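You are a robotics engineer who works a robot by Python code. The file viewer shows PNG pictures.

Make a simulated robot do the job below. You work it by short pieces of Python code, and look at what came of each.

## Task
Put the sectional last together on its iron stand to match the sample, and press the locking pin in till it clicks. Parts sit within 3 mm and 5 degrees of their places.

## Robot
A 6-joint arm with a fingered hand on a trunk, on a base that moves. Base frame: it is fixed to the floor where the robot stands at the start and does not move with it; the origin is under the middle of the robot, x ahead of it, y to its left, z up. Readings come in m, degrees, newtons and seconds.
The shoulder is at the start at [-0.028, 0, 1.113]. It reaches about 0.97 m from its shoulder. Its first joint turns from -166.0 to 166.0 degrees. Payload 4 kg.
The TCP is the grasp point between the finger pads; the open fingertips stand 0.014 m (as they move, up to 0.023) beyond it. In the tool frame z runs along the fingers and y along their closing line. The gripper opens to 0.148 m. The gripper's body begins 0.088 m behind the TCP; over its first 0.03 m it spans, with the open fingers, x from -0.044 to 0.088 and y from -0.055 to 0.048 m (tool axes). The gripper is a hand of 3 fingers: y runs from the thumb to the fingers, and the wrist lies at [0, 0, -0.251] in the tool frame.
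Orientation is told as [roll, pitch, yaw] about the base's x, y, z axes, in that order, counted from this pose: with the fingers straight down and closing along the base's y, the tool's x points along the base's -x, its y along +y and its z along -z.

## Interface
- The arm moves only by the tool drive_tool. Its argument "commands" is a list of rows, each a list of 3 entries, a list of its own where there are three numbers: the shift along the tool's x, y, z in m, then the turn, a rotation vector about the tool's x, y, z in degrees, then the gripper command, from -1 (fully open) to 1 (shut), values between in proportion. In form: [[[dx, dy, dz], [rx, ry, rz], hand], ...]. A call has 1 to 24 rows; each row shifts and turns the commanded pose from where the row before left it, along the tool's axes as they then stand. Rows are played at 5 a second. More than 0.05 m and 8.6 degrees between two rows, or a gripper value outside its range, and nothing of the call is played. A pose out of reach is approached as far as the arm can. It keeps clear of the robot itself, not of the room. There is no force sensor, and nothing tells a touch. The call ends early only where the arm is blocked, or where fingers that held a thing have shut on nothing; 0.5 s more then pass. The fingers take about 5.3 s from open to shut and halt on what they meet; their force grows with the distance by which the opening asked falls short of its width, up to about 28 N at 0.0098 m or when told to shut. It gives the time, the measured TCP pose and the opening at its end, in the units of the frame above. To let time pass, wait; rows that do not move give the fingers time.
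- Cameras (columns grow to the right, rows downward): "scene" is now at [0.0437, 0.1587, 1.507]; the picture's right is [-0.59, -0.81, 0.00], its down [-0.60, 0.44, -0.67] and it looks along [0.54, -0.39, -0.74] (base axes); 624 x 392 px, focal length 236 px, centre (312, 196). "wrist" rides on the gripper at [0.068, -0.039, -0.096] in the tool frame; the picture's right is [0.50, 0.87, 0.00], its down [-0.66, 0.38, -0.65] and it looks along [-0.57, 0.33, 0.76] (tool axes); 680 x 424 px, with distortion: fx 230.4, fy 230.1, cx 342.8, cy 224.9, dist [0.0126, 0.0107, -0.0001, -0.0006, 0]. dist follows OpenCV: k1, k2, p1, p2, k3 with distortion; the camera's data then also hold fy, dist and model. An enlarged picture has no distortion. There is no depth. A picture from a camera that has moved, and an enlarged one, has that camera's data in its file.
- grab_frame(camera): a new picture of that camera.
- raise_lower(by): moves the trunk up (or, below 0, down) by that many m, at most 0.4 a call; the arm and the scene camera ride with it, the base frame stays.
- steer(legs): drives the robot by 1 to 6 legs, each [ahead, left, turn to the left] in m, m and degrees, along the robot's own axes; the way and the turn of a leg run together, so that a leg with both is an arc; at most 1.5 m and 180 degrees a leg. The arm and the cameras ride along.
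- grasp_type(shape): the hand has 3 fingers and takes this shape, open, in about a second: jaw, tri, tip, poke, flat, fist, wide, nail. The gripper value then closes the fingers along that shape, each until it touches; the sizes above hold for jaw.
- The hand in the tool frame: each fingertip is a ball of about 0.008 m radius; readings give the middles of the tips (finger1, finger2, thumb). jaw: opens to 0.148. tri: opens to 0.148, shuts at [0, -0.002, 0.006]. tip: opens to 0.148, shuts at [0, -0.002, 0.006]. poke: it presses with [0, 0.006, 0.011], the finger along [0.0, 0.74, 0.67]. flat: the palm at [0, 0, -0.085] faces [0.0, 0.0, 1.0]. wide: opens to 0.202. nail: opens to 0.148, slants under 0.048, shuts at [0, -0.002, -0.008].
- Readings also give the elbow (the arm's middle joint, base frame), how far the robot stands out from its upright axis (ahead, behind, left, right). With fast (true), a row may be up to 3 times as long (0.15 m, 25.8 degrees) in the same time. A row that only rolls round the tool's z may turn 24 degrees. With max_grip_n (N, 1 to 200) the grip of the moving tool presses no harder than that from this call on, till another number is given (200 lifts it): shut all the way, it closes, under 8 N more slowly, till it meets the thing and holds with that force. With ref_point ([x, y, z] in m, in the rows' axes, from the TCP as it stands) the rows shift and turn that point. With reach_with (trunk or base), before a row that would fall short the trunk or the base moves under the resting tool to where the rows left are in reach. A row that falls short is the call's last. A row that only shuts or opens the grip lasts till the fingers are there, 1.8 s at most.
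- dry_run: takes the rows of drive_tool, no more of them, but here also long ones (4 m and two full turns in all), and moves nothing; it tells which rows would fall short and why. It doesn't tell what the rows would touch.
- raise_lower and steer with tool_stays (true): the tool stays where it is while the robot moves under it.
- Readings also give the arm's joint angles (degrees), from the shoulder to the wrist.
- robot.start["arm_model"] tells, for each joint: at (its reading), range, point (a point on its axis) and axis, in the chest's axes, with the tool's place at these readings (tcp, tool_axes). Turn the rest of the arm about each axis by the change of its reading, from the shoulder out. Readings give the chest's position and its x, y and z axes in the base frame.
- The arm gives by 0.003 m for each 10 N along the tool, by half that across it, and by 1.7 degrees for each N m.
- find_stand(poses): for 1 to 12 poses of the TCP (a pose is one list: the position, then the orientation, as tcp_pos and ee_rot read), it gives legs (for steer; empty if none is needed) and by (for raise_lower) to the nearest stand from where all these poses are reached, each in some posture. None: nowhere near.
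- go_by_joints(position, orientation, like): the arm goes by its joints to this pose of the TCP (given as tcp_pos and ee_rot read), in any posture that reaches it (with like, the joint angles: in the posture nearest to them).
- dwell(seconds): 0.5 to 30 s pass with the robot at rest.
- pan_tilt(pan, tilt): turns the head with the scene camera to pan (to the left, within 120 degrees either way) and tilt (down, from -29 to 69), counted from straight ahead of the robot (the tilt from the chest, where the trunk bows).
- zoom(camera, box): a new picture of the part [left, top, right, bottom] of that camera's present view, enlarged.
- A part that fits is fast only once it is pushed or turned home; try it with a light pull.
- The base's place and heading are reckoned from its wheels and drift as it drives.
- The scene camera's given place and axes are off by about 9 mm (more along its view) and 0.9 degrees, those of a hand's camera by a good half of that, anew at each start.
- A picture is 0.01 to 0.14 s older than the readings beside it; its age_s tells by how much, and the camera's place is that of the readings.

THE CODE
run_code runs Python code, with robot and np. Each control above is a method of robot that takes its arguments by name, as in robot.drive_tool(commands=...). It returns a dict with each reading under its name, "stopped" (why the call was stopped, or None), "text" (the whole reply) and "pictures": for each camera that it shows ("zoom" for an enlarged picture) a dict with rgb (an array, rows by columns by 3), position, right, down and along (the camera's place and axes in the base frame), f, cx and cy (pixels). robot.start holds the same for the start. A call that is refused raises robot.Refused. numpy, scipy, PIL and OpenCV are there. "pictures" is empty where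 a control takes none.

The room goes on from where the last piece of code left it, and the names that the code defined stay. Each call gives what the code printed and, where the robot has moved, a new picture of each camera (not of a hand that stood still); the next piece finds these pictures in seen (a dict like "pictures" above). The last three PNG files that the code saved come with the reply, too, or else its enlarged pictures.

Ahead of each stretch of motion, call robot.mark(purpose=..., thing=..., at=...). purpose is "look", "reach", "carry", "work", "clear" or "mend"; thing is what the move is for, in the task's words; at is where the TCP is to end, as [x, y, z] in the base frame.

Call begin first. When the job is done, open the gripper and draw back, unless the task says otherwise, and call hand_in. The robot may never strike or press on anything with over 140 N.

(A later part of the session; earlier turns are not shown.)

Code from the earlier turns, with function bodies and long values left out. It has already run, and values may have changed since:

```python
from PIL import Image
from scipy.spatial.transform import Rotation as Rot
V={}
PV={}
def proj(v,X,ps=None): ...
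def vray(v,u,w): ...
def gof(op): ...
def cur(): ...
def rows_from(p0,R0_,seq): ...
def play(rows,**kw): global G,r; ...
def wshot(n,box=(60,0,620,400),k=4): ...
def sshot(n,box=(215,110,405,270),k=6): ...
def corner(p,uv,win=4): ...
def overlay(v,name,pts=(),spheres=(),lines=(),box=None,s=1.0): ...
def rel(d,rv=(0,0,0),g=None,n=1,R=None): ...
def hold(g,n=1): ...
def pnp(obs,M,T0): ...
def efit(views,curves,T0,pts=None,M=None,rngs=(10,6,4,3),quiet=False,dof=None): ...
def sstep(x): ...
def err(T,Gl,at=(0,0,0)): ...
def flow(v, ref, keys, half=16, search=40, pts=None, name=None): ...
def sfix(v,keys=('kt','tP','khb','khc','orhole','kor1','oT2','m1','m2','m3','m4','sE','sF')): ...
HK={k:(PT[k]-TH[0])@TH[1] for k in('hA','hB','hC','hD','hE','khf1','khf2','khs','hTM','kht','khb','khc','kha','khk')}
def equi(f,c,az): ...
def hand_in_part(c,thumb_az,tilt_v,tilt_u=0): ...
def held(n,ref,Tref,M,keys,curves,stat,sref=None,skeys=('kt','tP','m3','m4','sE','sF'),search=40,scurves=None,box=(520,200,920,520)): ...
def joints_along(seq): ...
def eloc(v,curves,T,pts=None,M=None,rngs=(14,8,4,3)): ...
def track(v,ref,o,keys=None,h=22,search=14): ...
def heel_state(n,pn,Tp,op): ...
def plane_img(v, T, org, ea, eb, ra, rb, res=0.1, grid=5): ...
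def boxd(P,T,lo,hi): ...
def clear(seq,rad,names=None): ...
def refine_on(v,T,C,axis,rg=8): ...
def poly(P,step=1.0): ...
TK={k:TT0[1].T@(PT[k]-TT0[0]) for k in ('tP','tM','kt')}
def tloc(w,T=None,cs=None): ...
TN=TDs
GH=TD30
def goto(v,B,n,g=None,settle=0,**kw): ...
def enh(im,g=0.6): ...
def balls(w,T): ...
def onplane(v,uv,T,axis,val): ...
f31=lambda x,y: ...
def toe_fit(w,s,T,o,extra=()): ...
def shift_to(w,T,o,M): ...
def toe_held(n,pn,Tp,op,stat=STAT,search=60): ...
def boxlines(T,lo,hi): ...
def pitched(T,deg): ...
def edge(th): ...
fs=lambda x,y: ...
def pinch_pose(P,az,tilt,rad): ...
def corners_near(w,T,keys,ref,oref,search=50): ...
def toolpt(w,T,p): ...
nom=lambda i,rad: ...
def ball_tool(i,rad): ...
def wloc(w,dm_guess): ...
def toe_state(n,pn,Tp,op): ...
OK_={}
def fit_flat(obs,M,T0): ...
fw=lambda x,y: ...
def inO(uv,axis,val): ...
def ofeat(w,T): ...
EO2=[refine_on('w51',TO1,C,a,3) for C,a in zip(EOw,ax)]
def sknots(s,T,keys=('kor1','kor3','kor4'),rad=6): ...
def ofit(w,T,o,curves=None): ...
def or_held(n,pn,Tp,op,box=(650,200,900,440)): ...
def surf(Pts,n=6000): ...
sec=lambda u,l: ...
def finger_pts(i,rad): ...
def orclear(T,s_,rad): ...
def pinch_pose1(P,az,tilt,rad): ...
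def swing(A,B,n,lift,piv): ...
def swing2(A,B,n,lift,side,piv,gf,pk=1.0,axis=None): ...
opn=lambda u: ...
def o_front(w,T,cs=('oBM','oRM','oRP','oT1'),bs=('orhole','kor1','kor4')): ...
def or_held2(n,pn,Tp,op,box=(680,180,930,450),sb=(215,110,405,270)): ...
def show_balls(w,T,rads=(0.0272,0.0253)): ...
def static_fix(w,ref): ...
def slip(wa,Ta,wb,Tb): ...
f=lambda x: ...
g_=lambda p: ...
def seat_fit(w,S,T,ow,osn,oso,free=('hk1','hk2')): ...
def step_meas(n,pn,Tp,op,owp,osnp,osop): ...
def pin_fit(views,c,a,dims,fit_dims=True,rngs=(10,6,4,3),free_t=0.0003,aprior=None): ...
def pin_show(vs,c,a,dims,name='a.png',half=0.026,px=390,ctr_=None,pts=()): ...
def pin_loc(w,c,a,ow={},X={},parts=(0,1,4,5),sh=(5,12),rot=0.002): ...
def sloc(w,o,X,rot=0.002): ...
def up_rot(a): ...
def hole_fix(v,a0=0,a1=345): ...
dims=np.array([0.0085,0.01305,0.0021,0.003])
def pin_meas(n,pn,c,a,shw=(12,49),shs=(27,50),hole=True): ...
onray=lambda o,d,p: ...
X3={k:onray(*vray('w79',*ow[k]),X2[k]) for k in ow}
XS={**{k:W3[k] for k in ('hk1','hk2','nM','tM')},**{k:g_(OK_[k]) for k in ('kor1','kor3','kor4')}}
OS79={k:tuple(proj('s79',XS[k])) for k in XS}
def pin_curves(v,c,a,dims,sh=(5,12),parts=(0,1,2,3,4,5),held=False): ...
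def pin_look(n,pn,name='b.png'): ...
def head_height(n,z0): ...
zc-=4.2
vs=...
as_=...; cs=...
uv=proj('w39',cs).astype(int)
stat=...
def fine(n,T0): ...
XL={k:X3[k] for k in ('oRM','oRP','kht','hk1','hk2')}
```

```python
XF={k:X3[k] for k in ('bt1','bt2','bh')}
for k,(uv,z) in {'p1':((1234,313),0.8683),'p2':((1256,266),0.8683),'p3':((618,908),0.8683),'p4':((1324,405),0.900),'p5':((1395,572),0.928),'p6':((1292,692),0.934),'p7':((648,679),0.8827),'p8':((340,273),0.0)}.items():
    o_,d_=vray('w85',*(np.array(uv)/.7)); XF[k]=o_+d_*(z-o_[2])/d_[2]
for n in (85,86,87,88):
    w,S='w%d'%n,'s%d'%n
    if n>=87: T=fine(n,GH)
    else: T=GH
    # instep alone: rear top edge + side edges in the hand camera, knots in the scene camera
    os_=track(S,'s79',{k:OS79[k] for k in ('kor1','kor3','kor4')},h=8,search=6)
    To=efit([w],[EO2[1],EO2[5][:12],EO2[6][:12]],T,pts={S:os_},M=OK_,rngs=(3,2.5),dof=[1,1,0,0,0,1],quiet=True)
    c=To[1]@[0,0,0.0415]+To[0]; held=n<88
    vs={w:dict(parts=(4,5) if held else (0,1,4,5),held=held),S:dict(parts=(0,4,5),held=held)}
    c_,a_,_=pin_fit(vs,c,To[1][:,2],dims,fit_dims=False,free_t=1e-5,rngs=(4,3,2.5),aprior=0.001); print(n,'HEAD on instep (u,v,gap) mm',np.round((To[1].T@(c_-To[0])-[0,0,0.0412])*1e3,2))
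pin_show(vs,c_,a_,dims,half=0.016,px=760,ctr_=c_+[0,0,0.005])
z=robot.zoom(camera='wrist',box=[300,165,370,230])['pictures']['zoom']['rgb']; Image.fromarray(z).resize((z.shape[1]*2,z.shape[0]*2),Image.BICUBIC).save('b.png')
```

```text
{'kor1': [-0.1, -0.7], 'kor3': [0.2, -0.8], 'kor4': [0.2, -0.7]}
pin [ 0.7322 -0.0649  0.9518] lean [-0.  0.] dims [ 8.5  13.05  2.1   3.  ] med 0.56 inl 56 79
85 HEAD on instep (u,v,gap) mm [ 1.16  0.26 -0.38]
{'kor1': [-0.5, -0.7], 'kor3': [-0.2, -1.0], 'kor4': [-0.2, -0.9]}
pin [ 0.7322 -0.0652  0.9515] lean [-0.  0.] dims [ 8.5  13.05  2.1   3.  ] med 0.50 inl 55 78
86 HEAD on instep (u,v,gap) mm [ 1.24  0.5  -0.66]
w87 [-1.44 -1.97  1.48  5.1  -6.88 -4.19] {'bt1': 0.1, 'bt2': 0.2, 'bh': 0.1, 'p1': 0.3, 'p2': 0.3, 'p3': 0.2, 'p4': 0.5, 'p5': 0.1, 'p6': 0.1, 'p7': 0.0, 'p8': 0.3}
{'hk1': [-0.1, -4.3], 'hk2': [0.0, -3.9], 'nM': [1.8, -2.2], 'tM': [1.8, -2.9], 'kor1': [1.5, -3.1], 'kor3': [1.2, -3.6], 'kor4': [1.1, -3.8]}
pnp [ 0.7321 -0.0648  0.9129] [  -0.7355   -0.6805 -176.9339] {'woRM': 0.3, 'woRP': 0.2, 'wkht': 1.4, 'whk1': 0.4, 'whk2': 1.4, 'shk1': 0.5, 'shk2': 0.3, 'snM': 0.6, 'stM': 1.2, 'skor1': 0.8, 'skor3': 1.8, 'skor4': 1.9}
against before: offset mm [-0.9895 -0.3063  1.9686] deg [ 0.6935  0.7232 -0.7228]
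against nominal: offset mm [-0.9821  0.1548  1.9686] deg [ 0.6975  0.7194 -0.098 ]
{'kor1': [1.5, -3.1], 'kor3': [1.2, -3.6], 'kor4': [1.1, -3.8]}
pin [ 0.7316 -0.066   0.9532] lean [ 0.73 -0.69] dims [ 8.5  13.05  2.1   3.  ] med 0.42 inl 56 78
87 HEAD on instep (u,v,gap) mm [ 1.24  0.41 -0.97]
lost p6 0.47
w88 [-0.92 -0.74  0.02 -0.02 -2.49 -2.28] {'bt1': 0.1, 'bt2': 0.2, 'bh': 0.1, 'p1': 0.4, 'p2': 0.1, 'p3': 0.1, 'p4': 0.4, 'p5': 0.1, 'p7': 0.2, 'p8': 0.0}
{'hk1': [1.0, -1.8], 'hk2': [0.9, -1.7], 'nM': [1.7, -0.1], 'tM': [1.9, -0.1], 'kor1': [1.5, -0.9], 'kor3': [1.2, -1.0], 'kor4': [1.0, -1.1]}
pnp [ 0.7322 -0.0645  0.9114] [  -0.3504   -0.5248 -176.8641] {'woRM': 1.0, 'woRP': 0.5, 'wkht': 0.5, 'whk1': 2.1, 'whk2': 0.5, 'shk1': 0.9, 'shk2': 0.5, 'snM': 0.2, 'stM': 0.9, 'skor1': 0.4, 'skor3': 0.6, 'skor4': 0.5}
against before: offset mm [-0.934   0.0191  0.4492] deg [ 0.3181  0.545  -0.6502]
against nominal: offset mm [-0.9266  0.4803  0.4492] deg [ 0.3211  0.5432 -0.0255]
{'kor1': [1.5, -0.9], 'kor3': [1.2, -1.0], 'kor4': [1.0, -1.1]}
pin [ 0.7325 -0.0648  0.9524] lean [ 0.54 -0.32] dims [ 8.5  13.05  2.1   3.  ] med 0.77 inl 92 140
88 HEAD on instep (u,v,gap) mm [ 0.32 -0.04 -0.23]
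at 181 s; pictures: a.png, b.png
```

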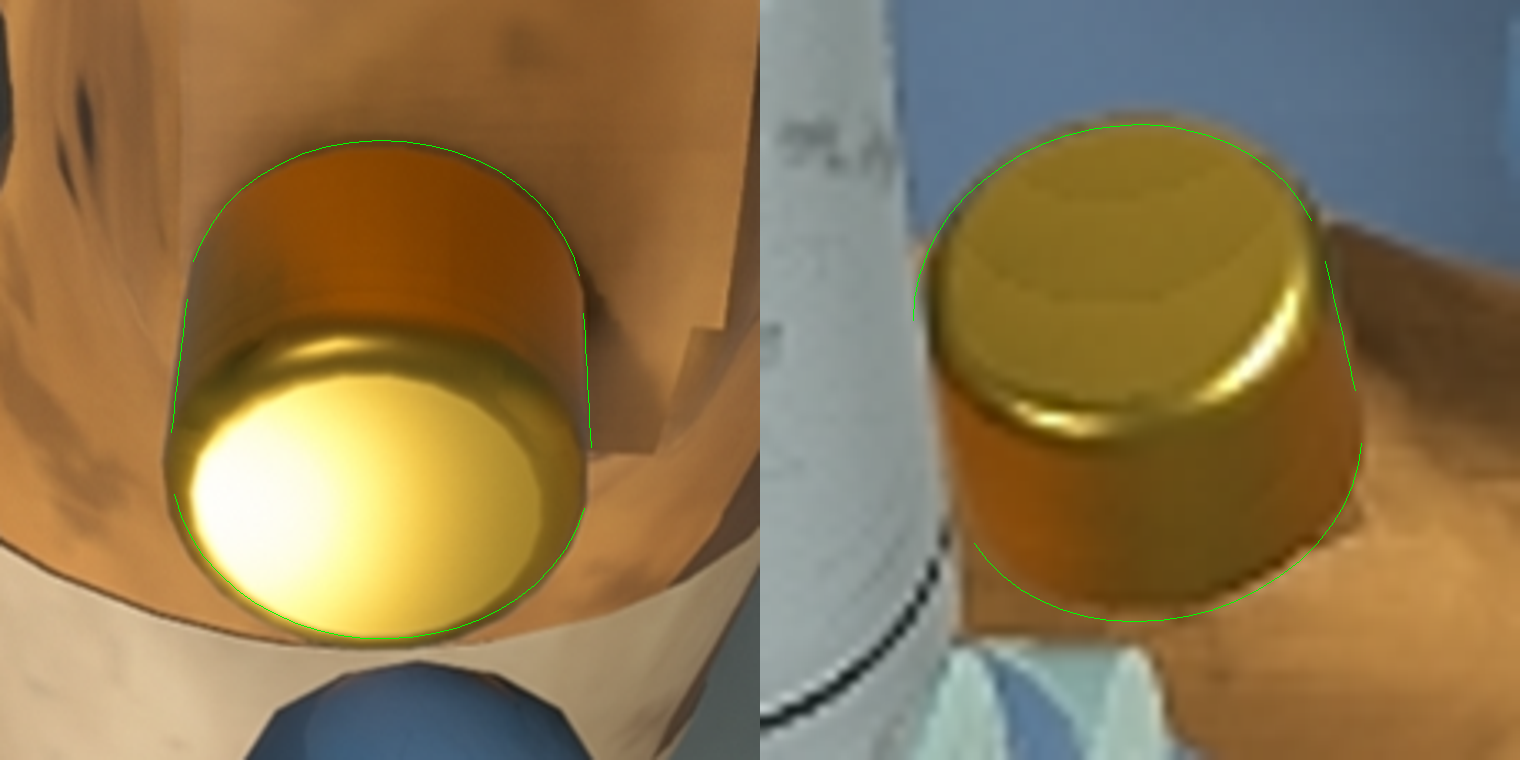

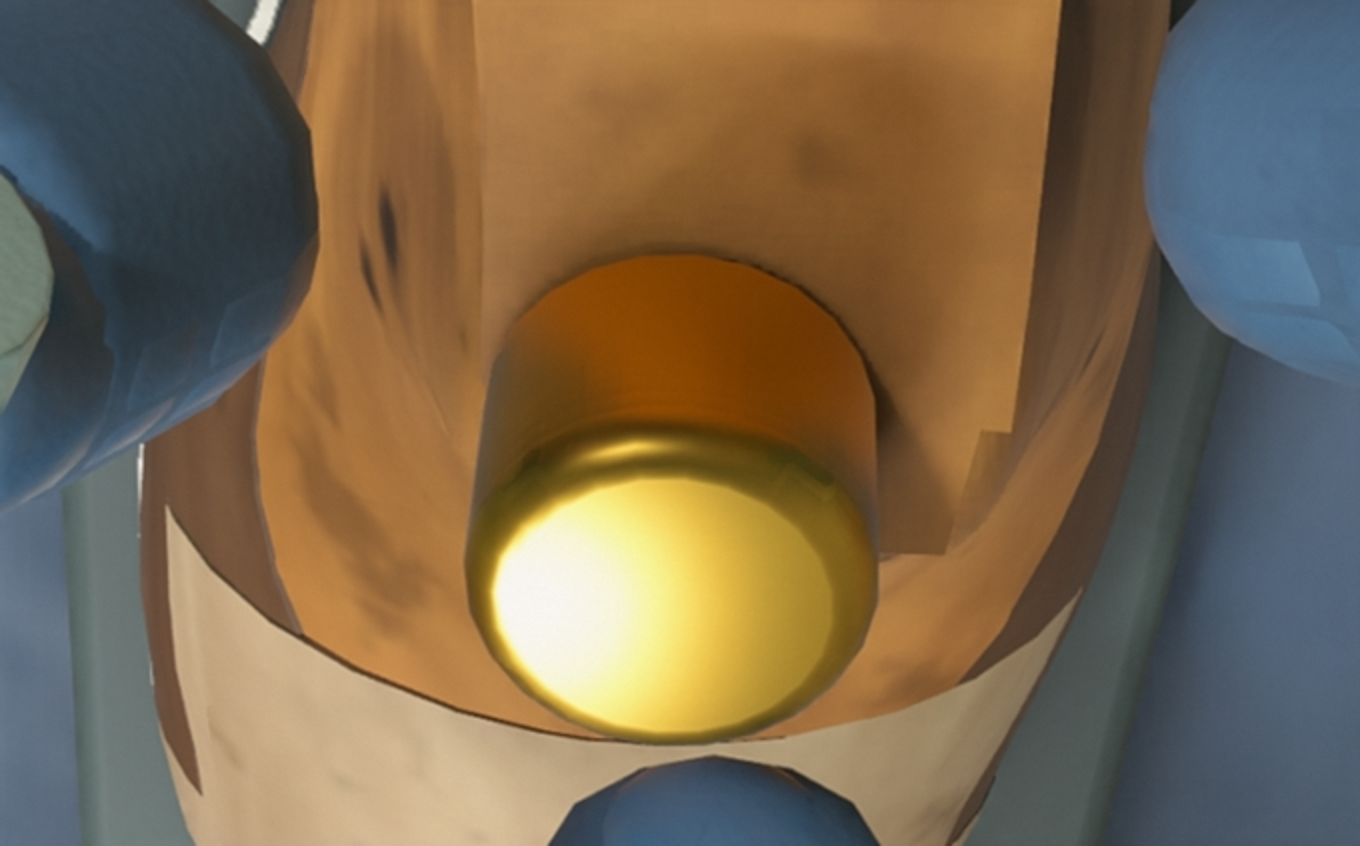

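```python
p0,R_=cur(); p1=p0+[-0.06,-0.02,0.13]; n=12; seq=[]
for u in np.arange(1,n+1)/n:
    p=p0+(p1-p0)*[float(sstep((u-0.25)/0.75))]*np.array([1,1,0]); p[2]=p0[2]+0.13*float(sstep(u)); seq.append((p,R_,-1.0))
robot.mark(purpose='clear',thing='assembled last',at=[float(a) for a in p1])
play(rows_from(p0,R_,seq))
wshot('w89'); PV['w89']=PV['w88'].copy(); sshot('s89'); sfix('s89',('m3','m4','sE','sF'))
overlay('w89','b.png',pts=[TN[1]@p+TN[0] for p in list(OK_.values())+[TK['nM'],TK['nP'],TK['kt'],HK['kht']]],s=0.7)
overlay('s89','c.png',s=1.3);
```

```text
t 184.2 tcp [0.6739, -0.085, 1.0977] [0.5, -1.3, 160.3] open 0.1475 stopped None 
 tips [[0.0707, 0.0417, 0.0057], [-0.0718, 0.0411, 0.006], [-0.0005, -0.0819, 0.0059]] radii [82.1 82.7 81.9] 
 q [-11.3, 10.2, 0.0, 96.2, -3.2, 65.9, 34.7] chest [0.5704, 0.4174, 1.1174] {"joints allow a turn about the tool's z of": [130.0, -200.0]}
lost sF 0.13
s89 loc [-0.0803 -0.0026 -0.041 ] [0.0038 0.0199 0.0328] {'m3': 0.4, 'm4': 0.4, 'sE': 0.1}
at 184 s; pictures: scene, wrist, b.png, c.png
```

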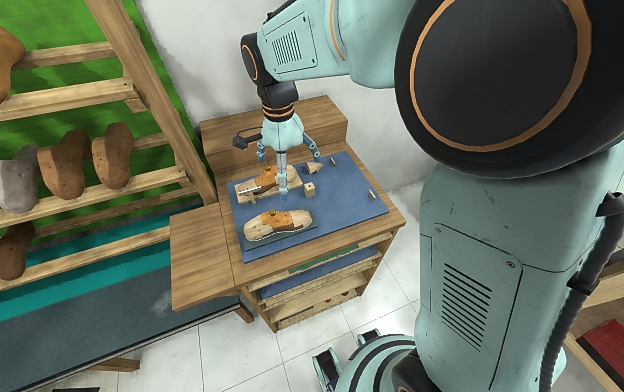

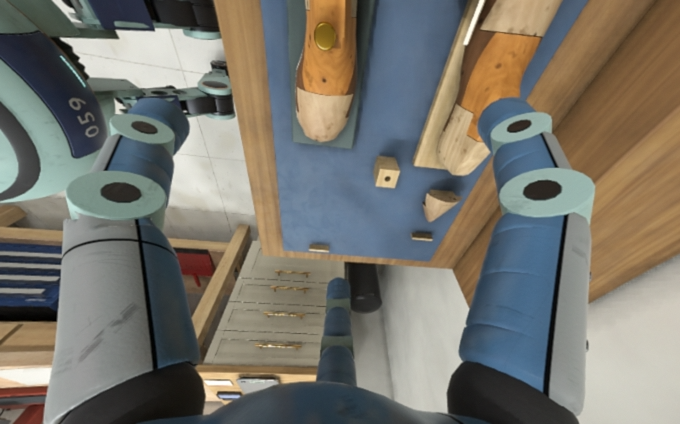

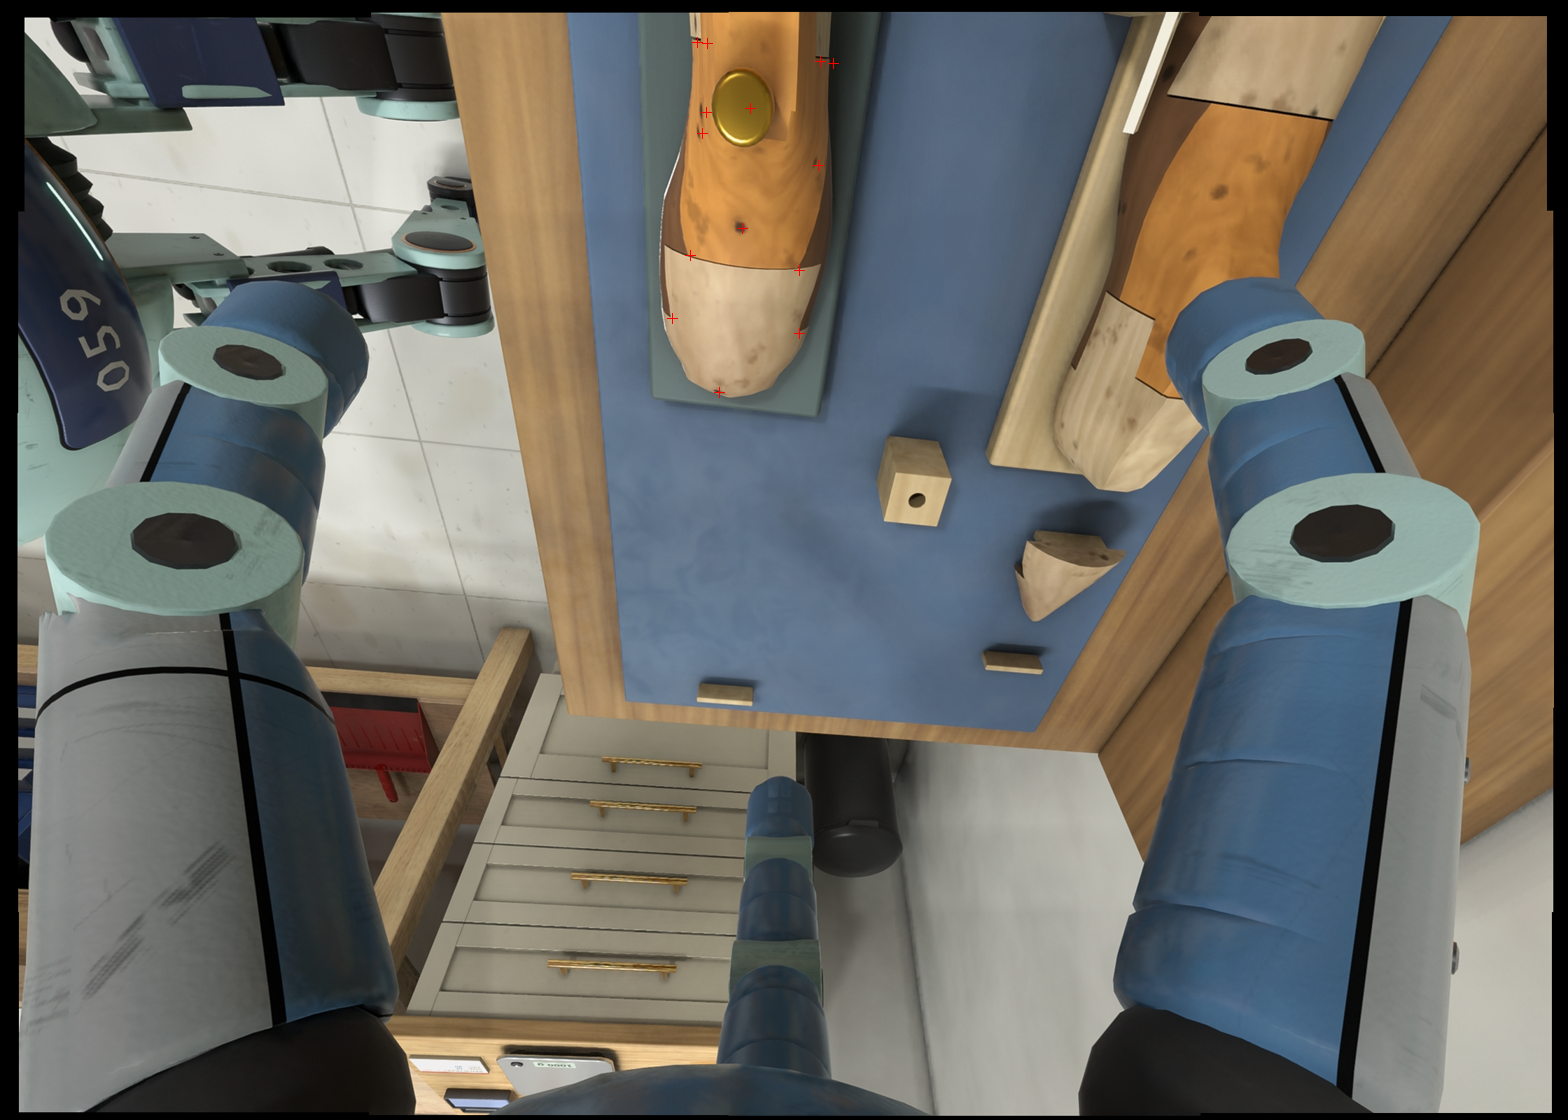

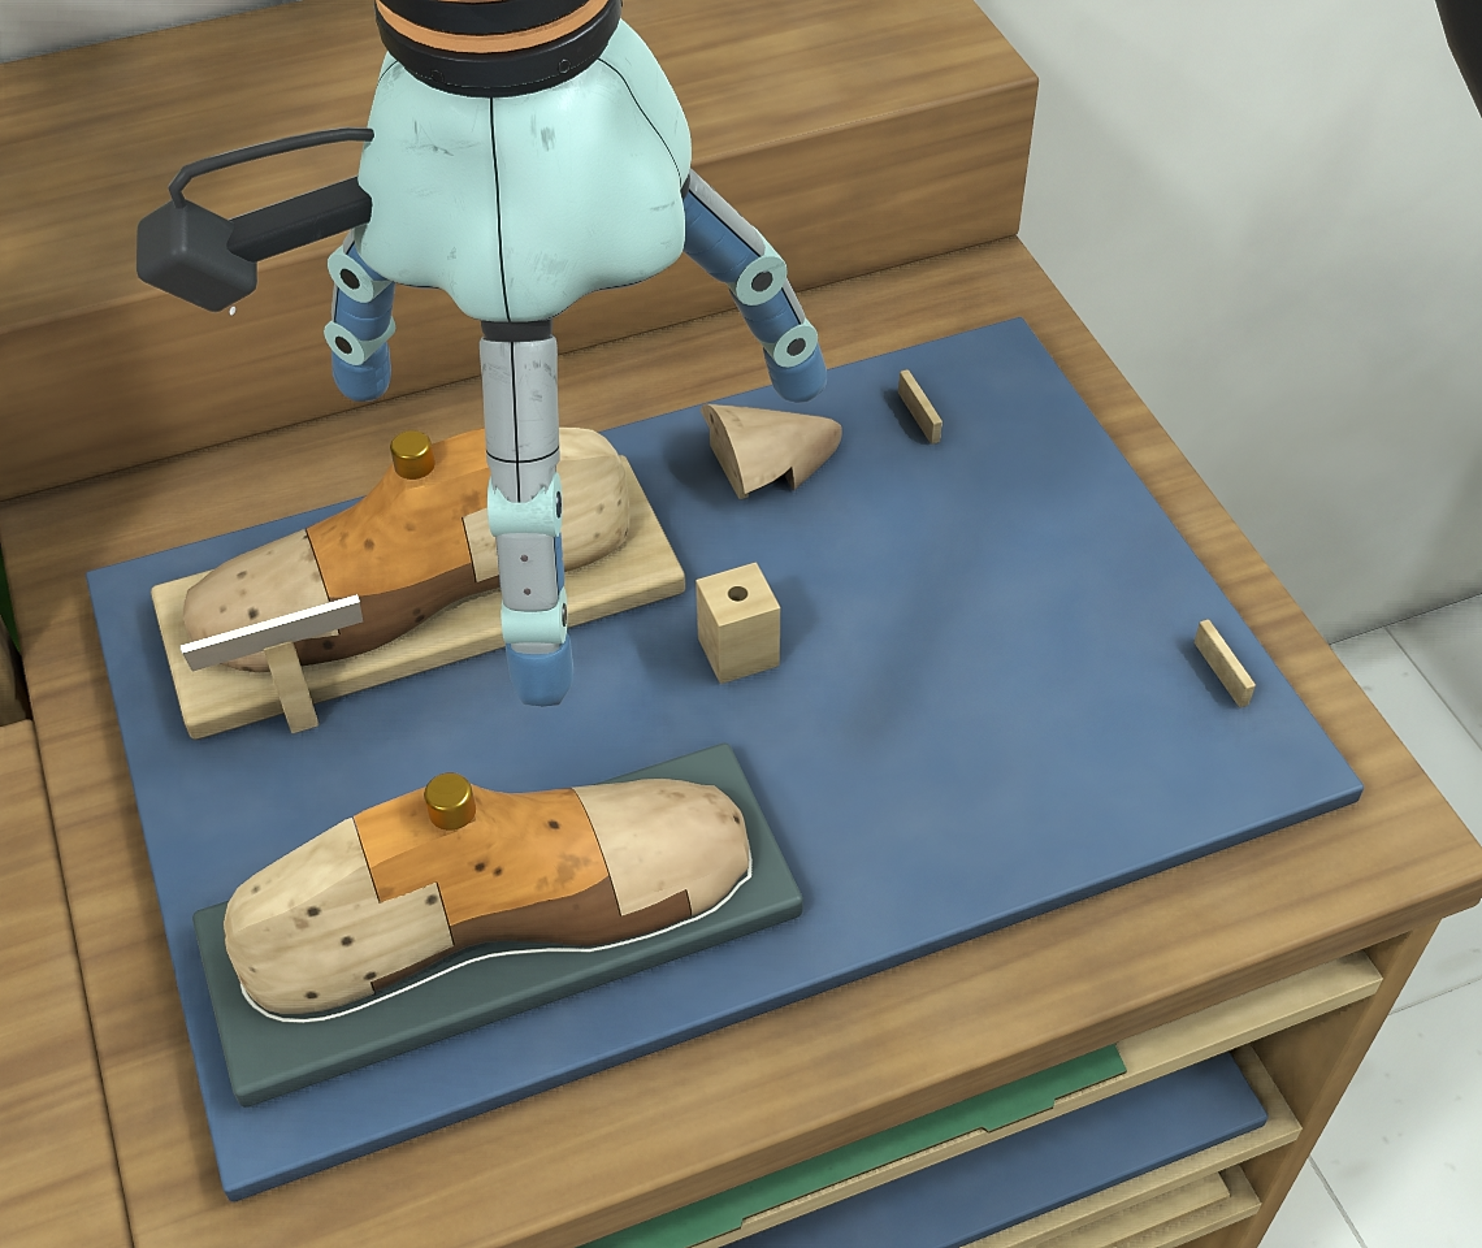

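```python
sshot('s90',(215,150,330,270)); sfix('s90',('m3','m4','sE'))
os_=track('s90','s79',OS79,h=8,search=6)
for k in os_:
    p=TN[1]@(GH[1].T@(XS[k]-GH[0]))+TN[0]; o_,d_=vray('s90',*os_[k]); q=o_+d_*(p[2]-o_[2])/d_[2]; print(k,'offset from its place, mm',np.round((q-p)[:2]*1e3,1))
overlay('s90','c.png',box=(130,300,620,620),s=3);
```

```text
s90 loc [-0.0769  0.0122 -0.0347] [0.0035 0.0185 0.0316] {'m3': 0.4, 'm4': 0.3, 'sE': 0.1}
{'hk1': [0.9, -1.8], 'hk2': [0.8, -1.6], 'nM': [1.6, -0.1], 'tM': [1.8, -0.1], 'kor1': [1.3, -0.9], 'kor3': [1.1, -1.0], 'kor4': [1.1, -1.1]}
hk1 offset from its place, mm [-0.4  0.3]
hk2 offset from its place, mm [-0.5  0.3]
nM offset from its place, mm [-0.8 -0.2]
tM offset from its place, mm [-0.9  0.1]
kor1 offset from its place, mm [-0.4 -0.2]
kor3 offset from its place, mm [-0.5 -0. ]
kor4 offset from its place, mm [-0.5 -0. ]
at 184 s; pictures: c.png
```

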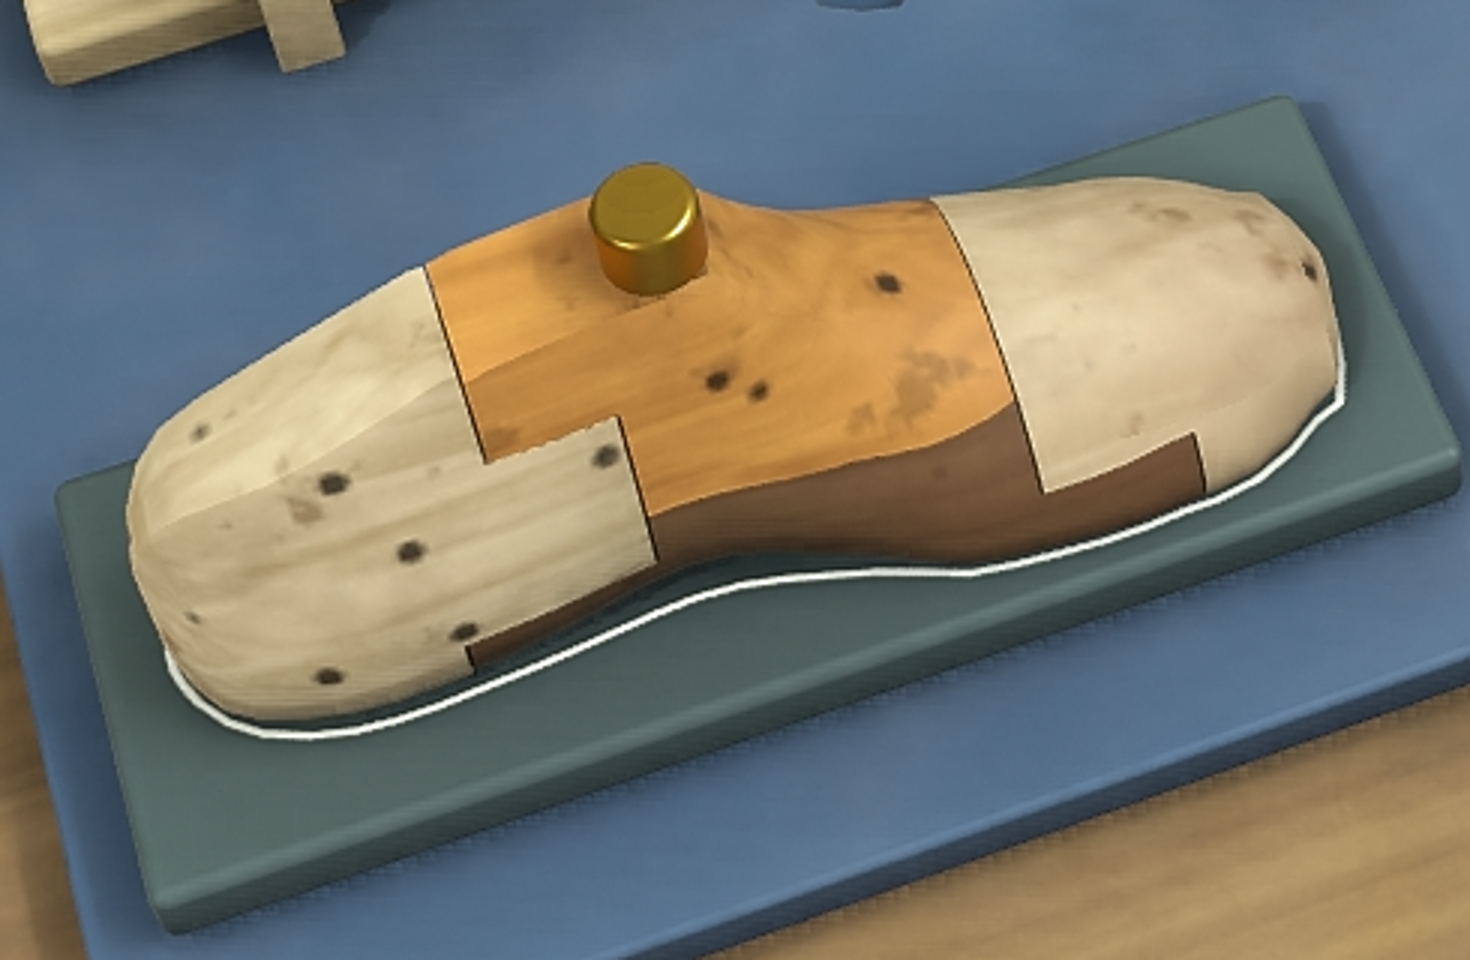

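Request:
hand_in()

```text
Handed in.
```

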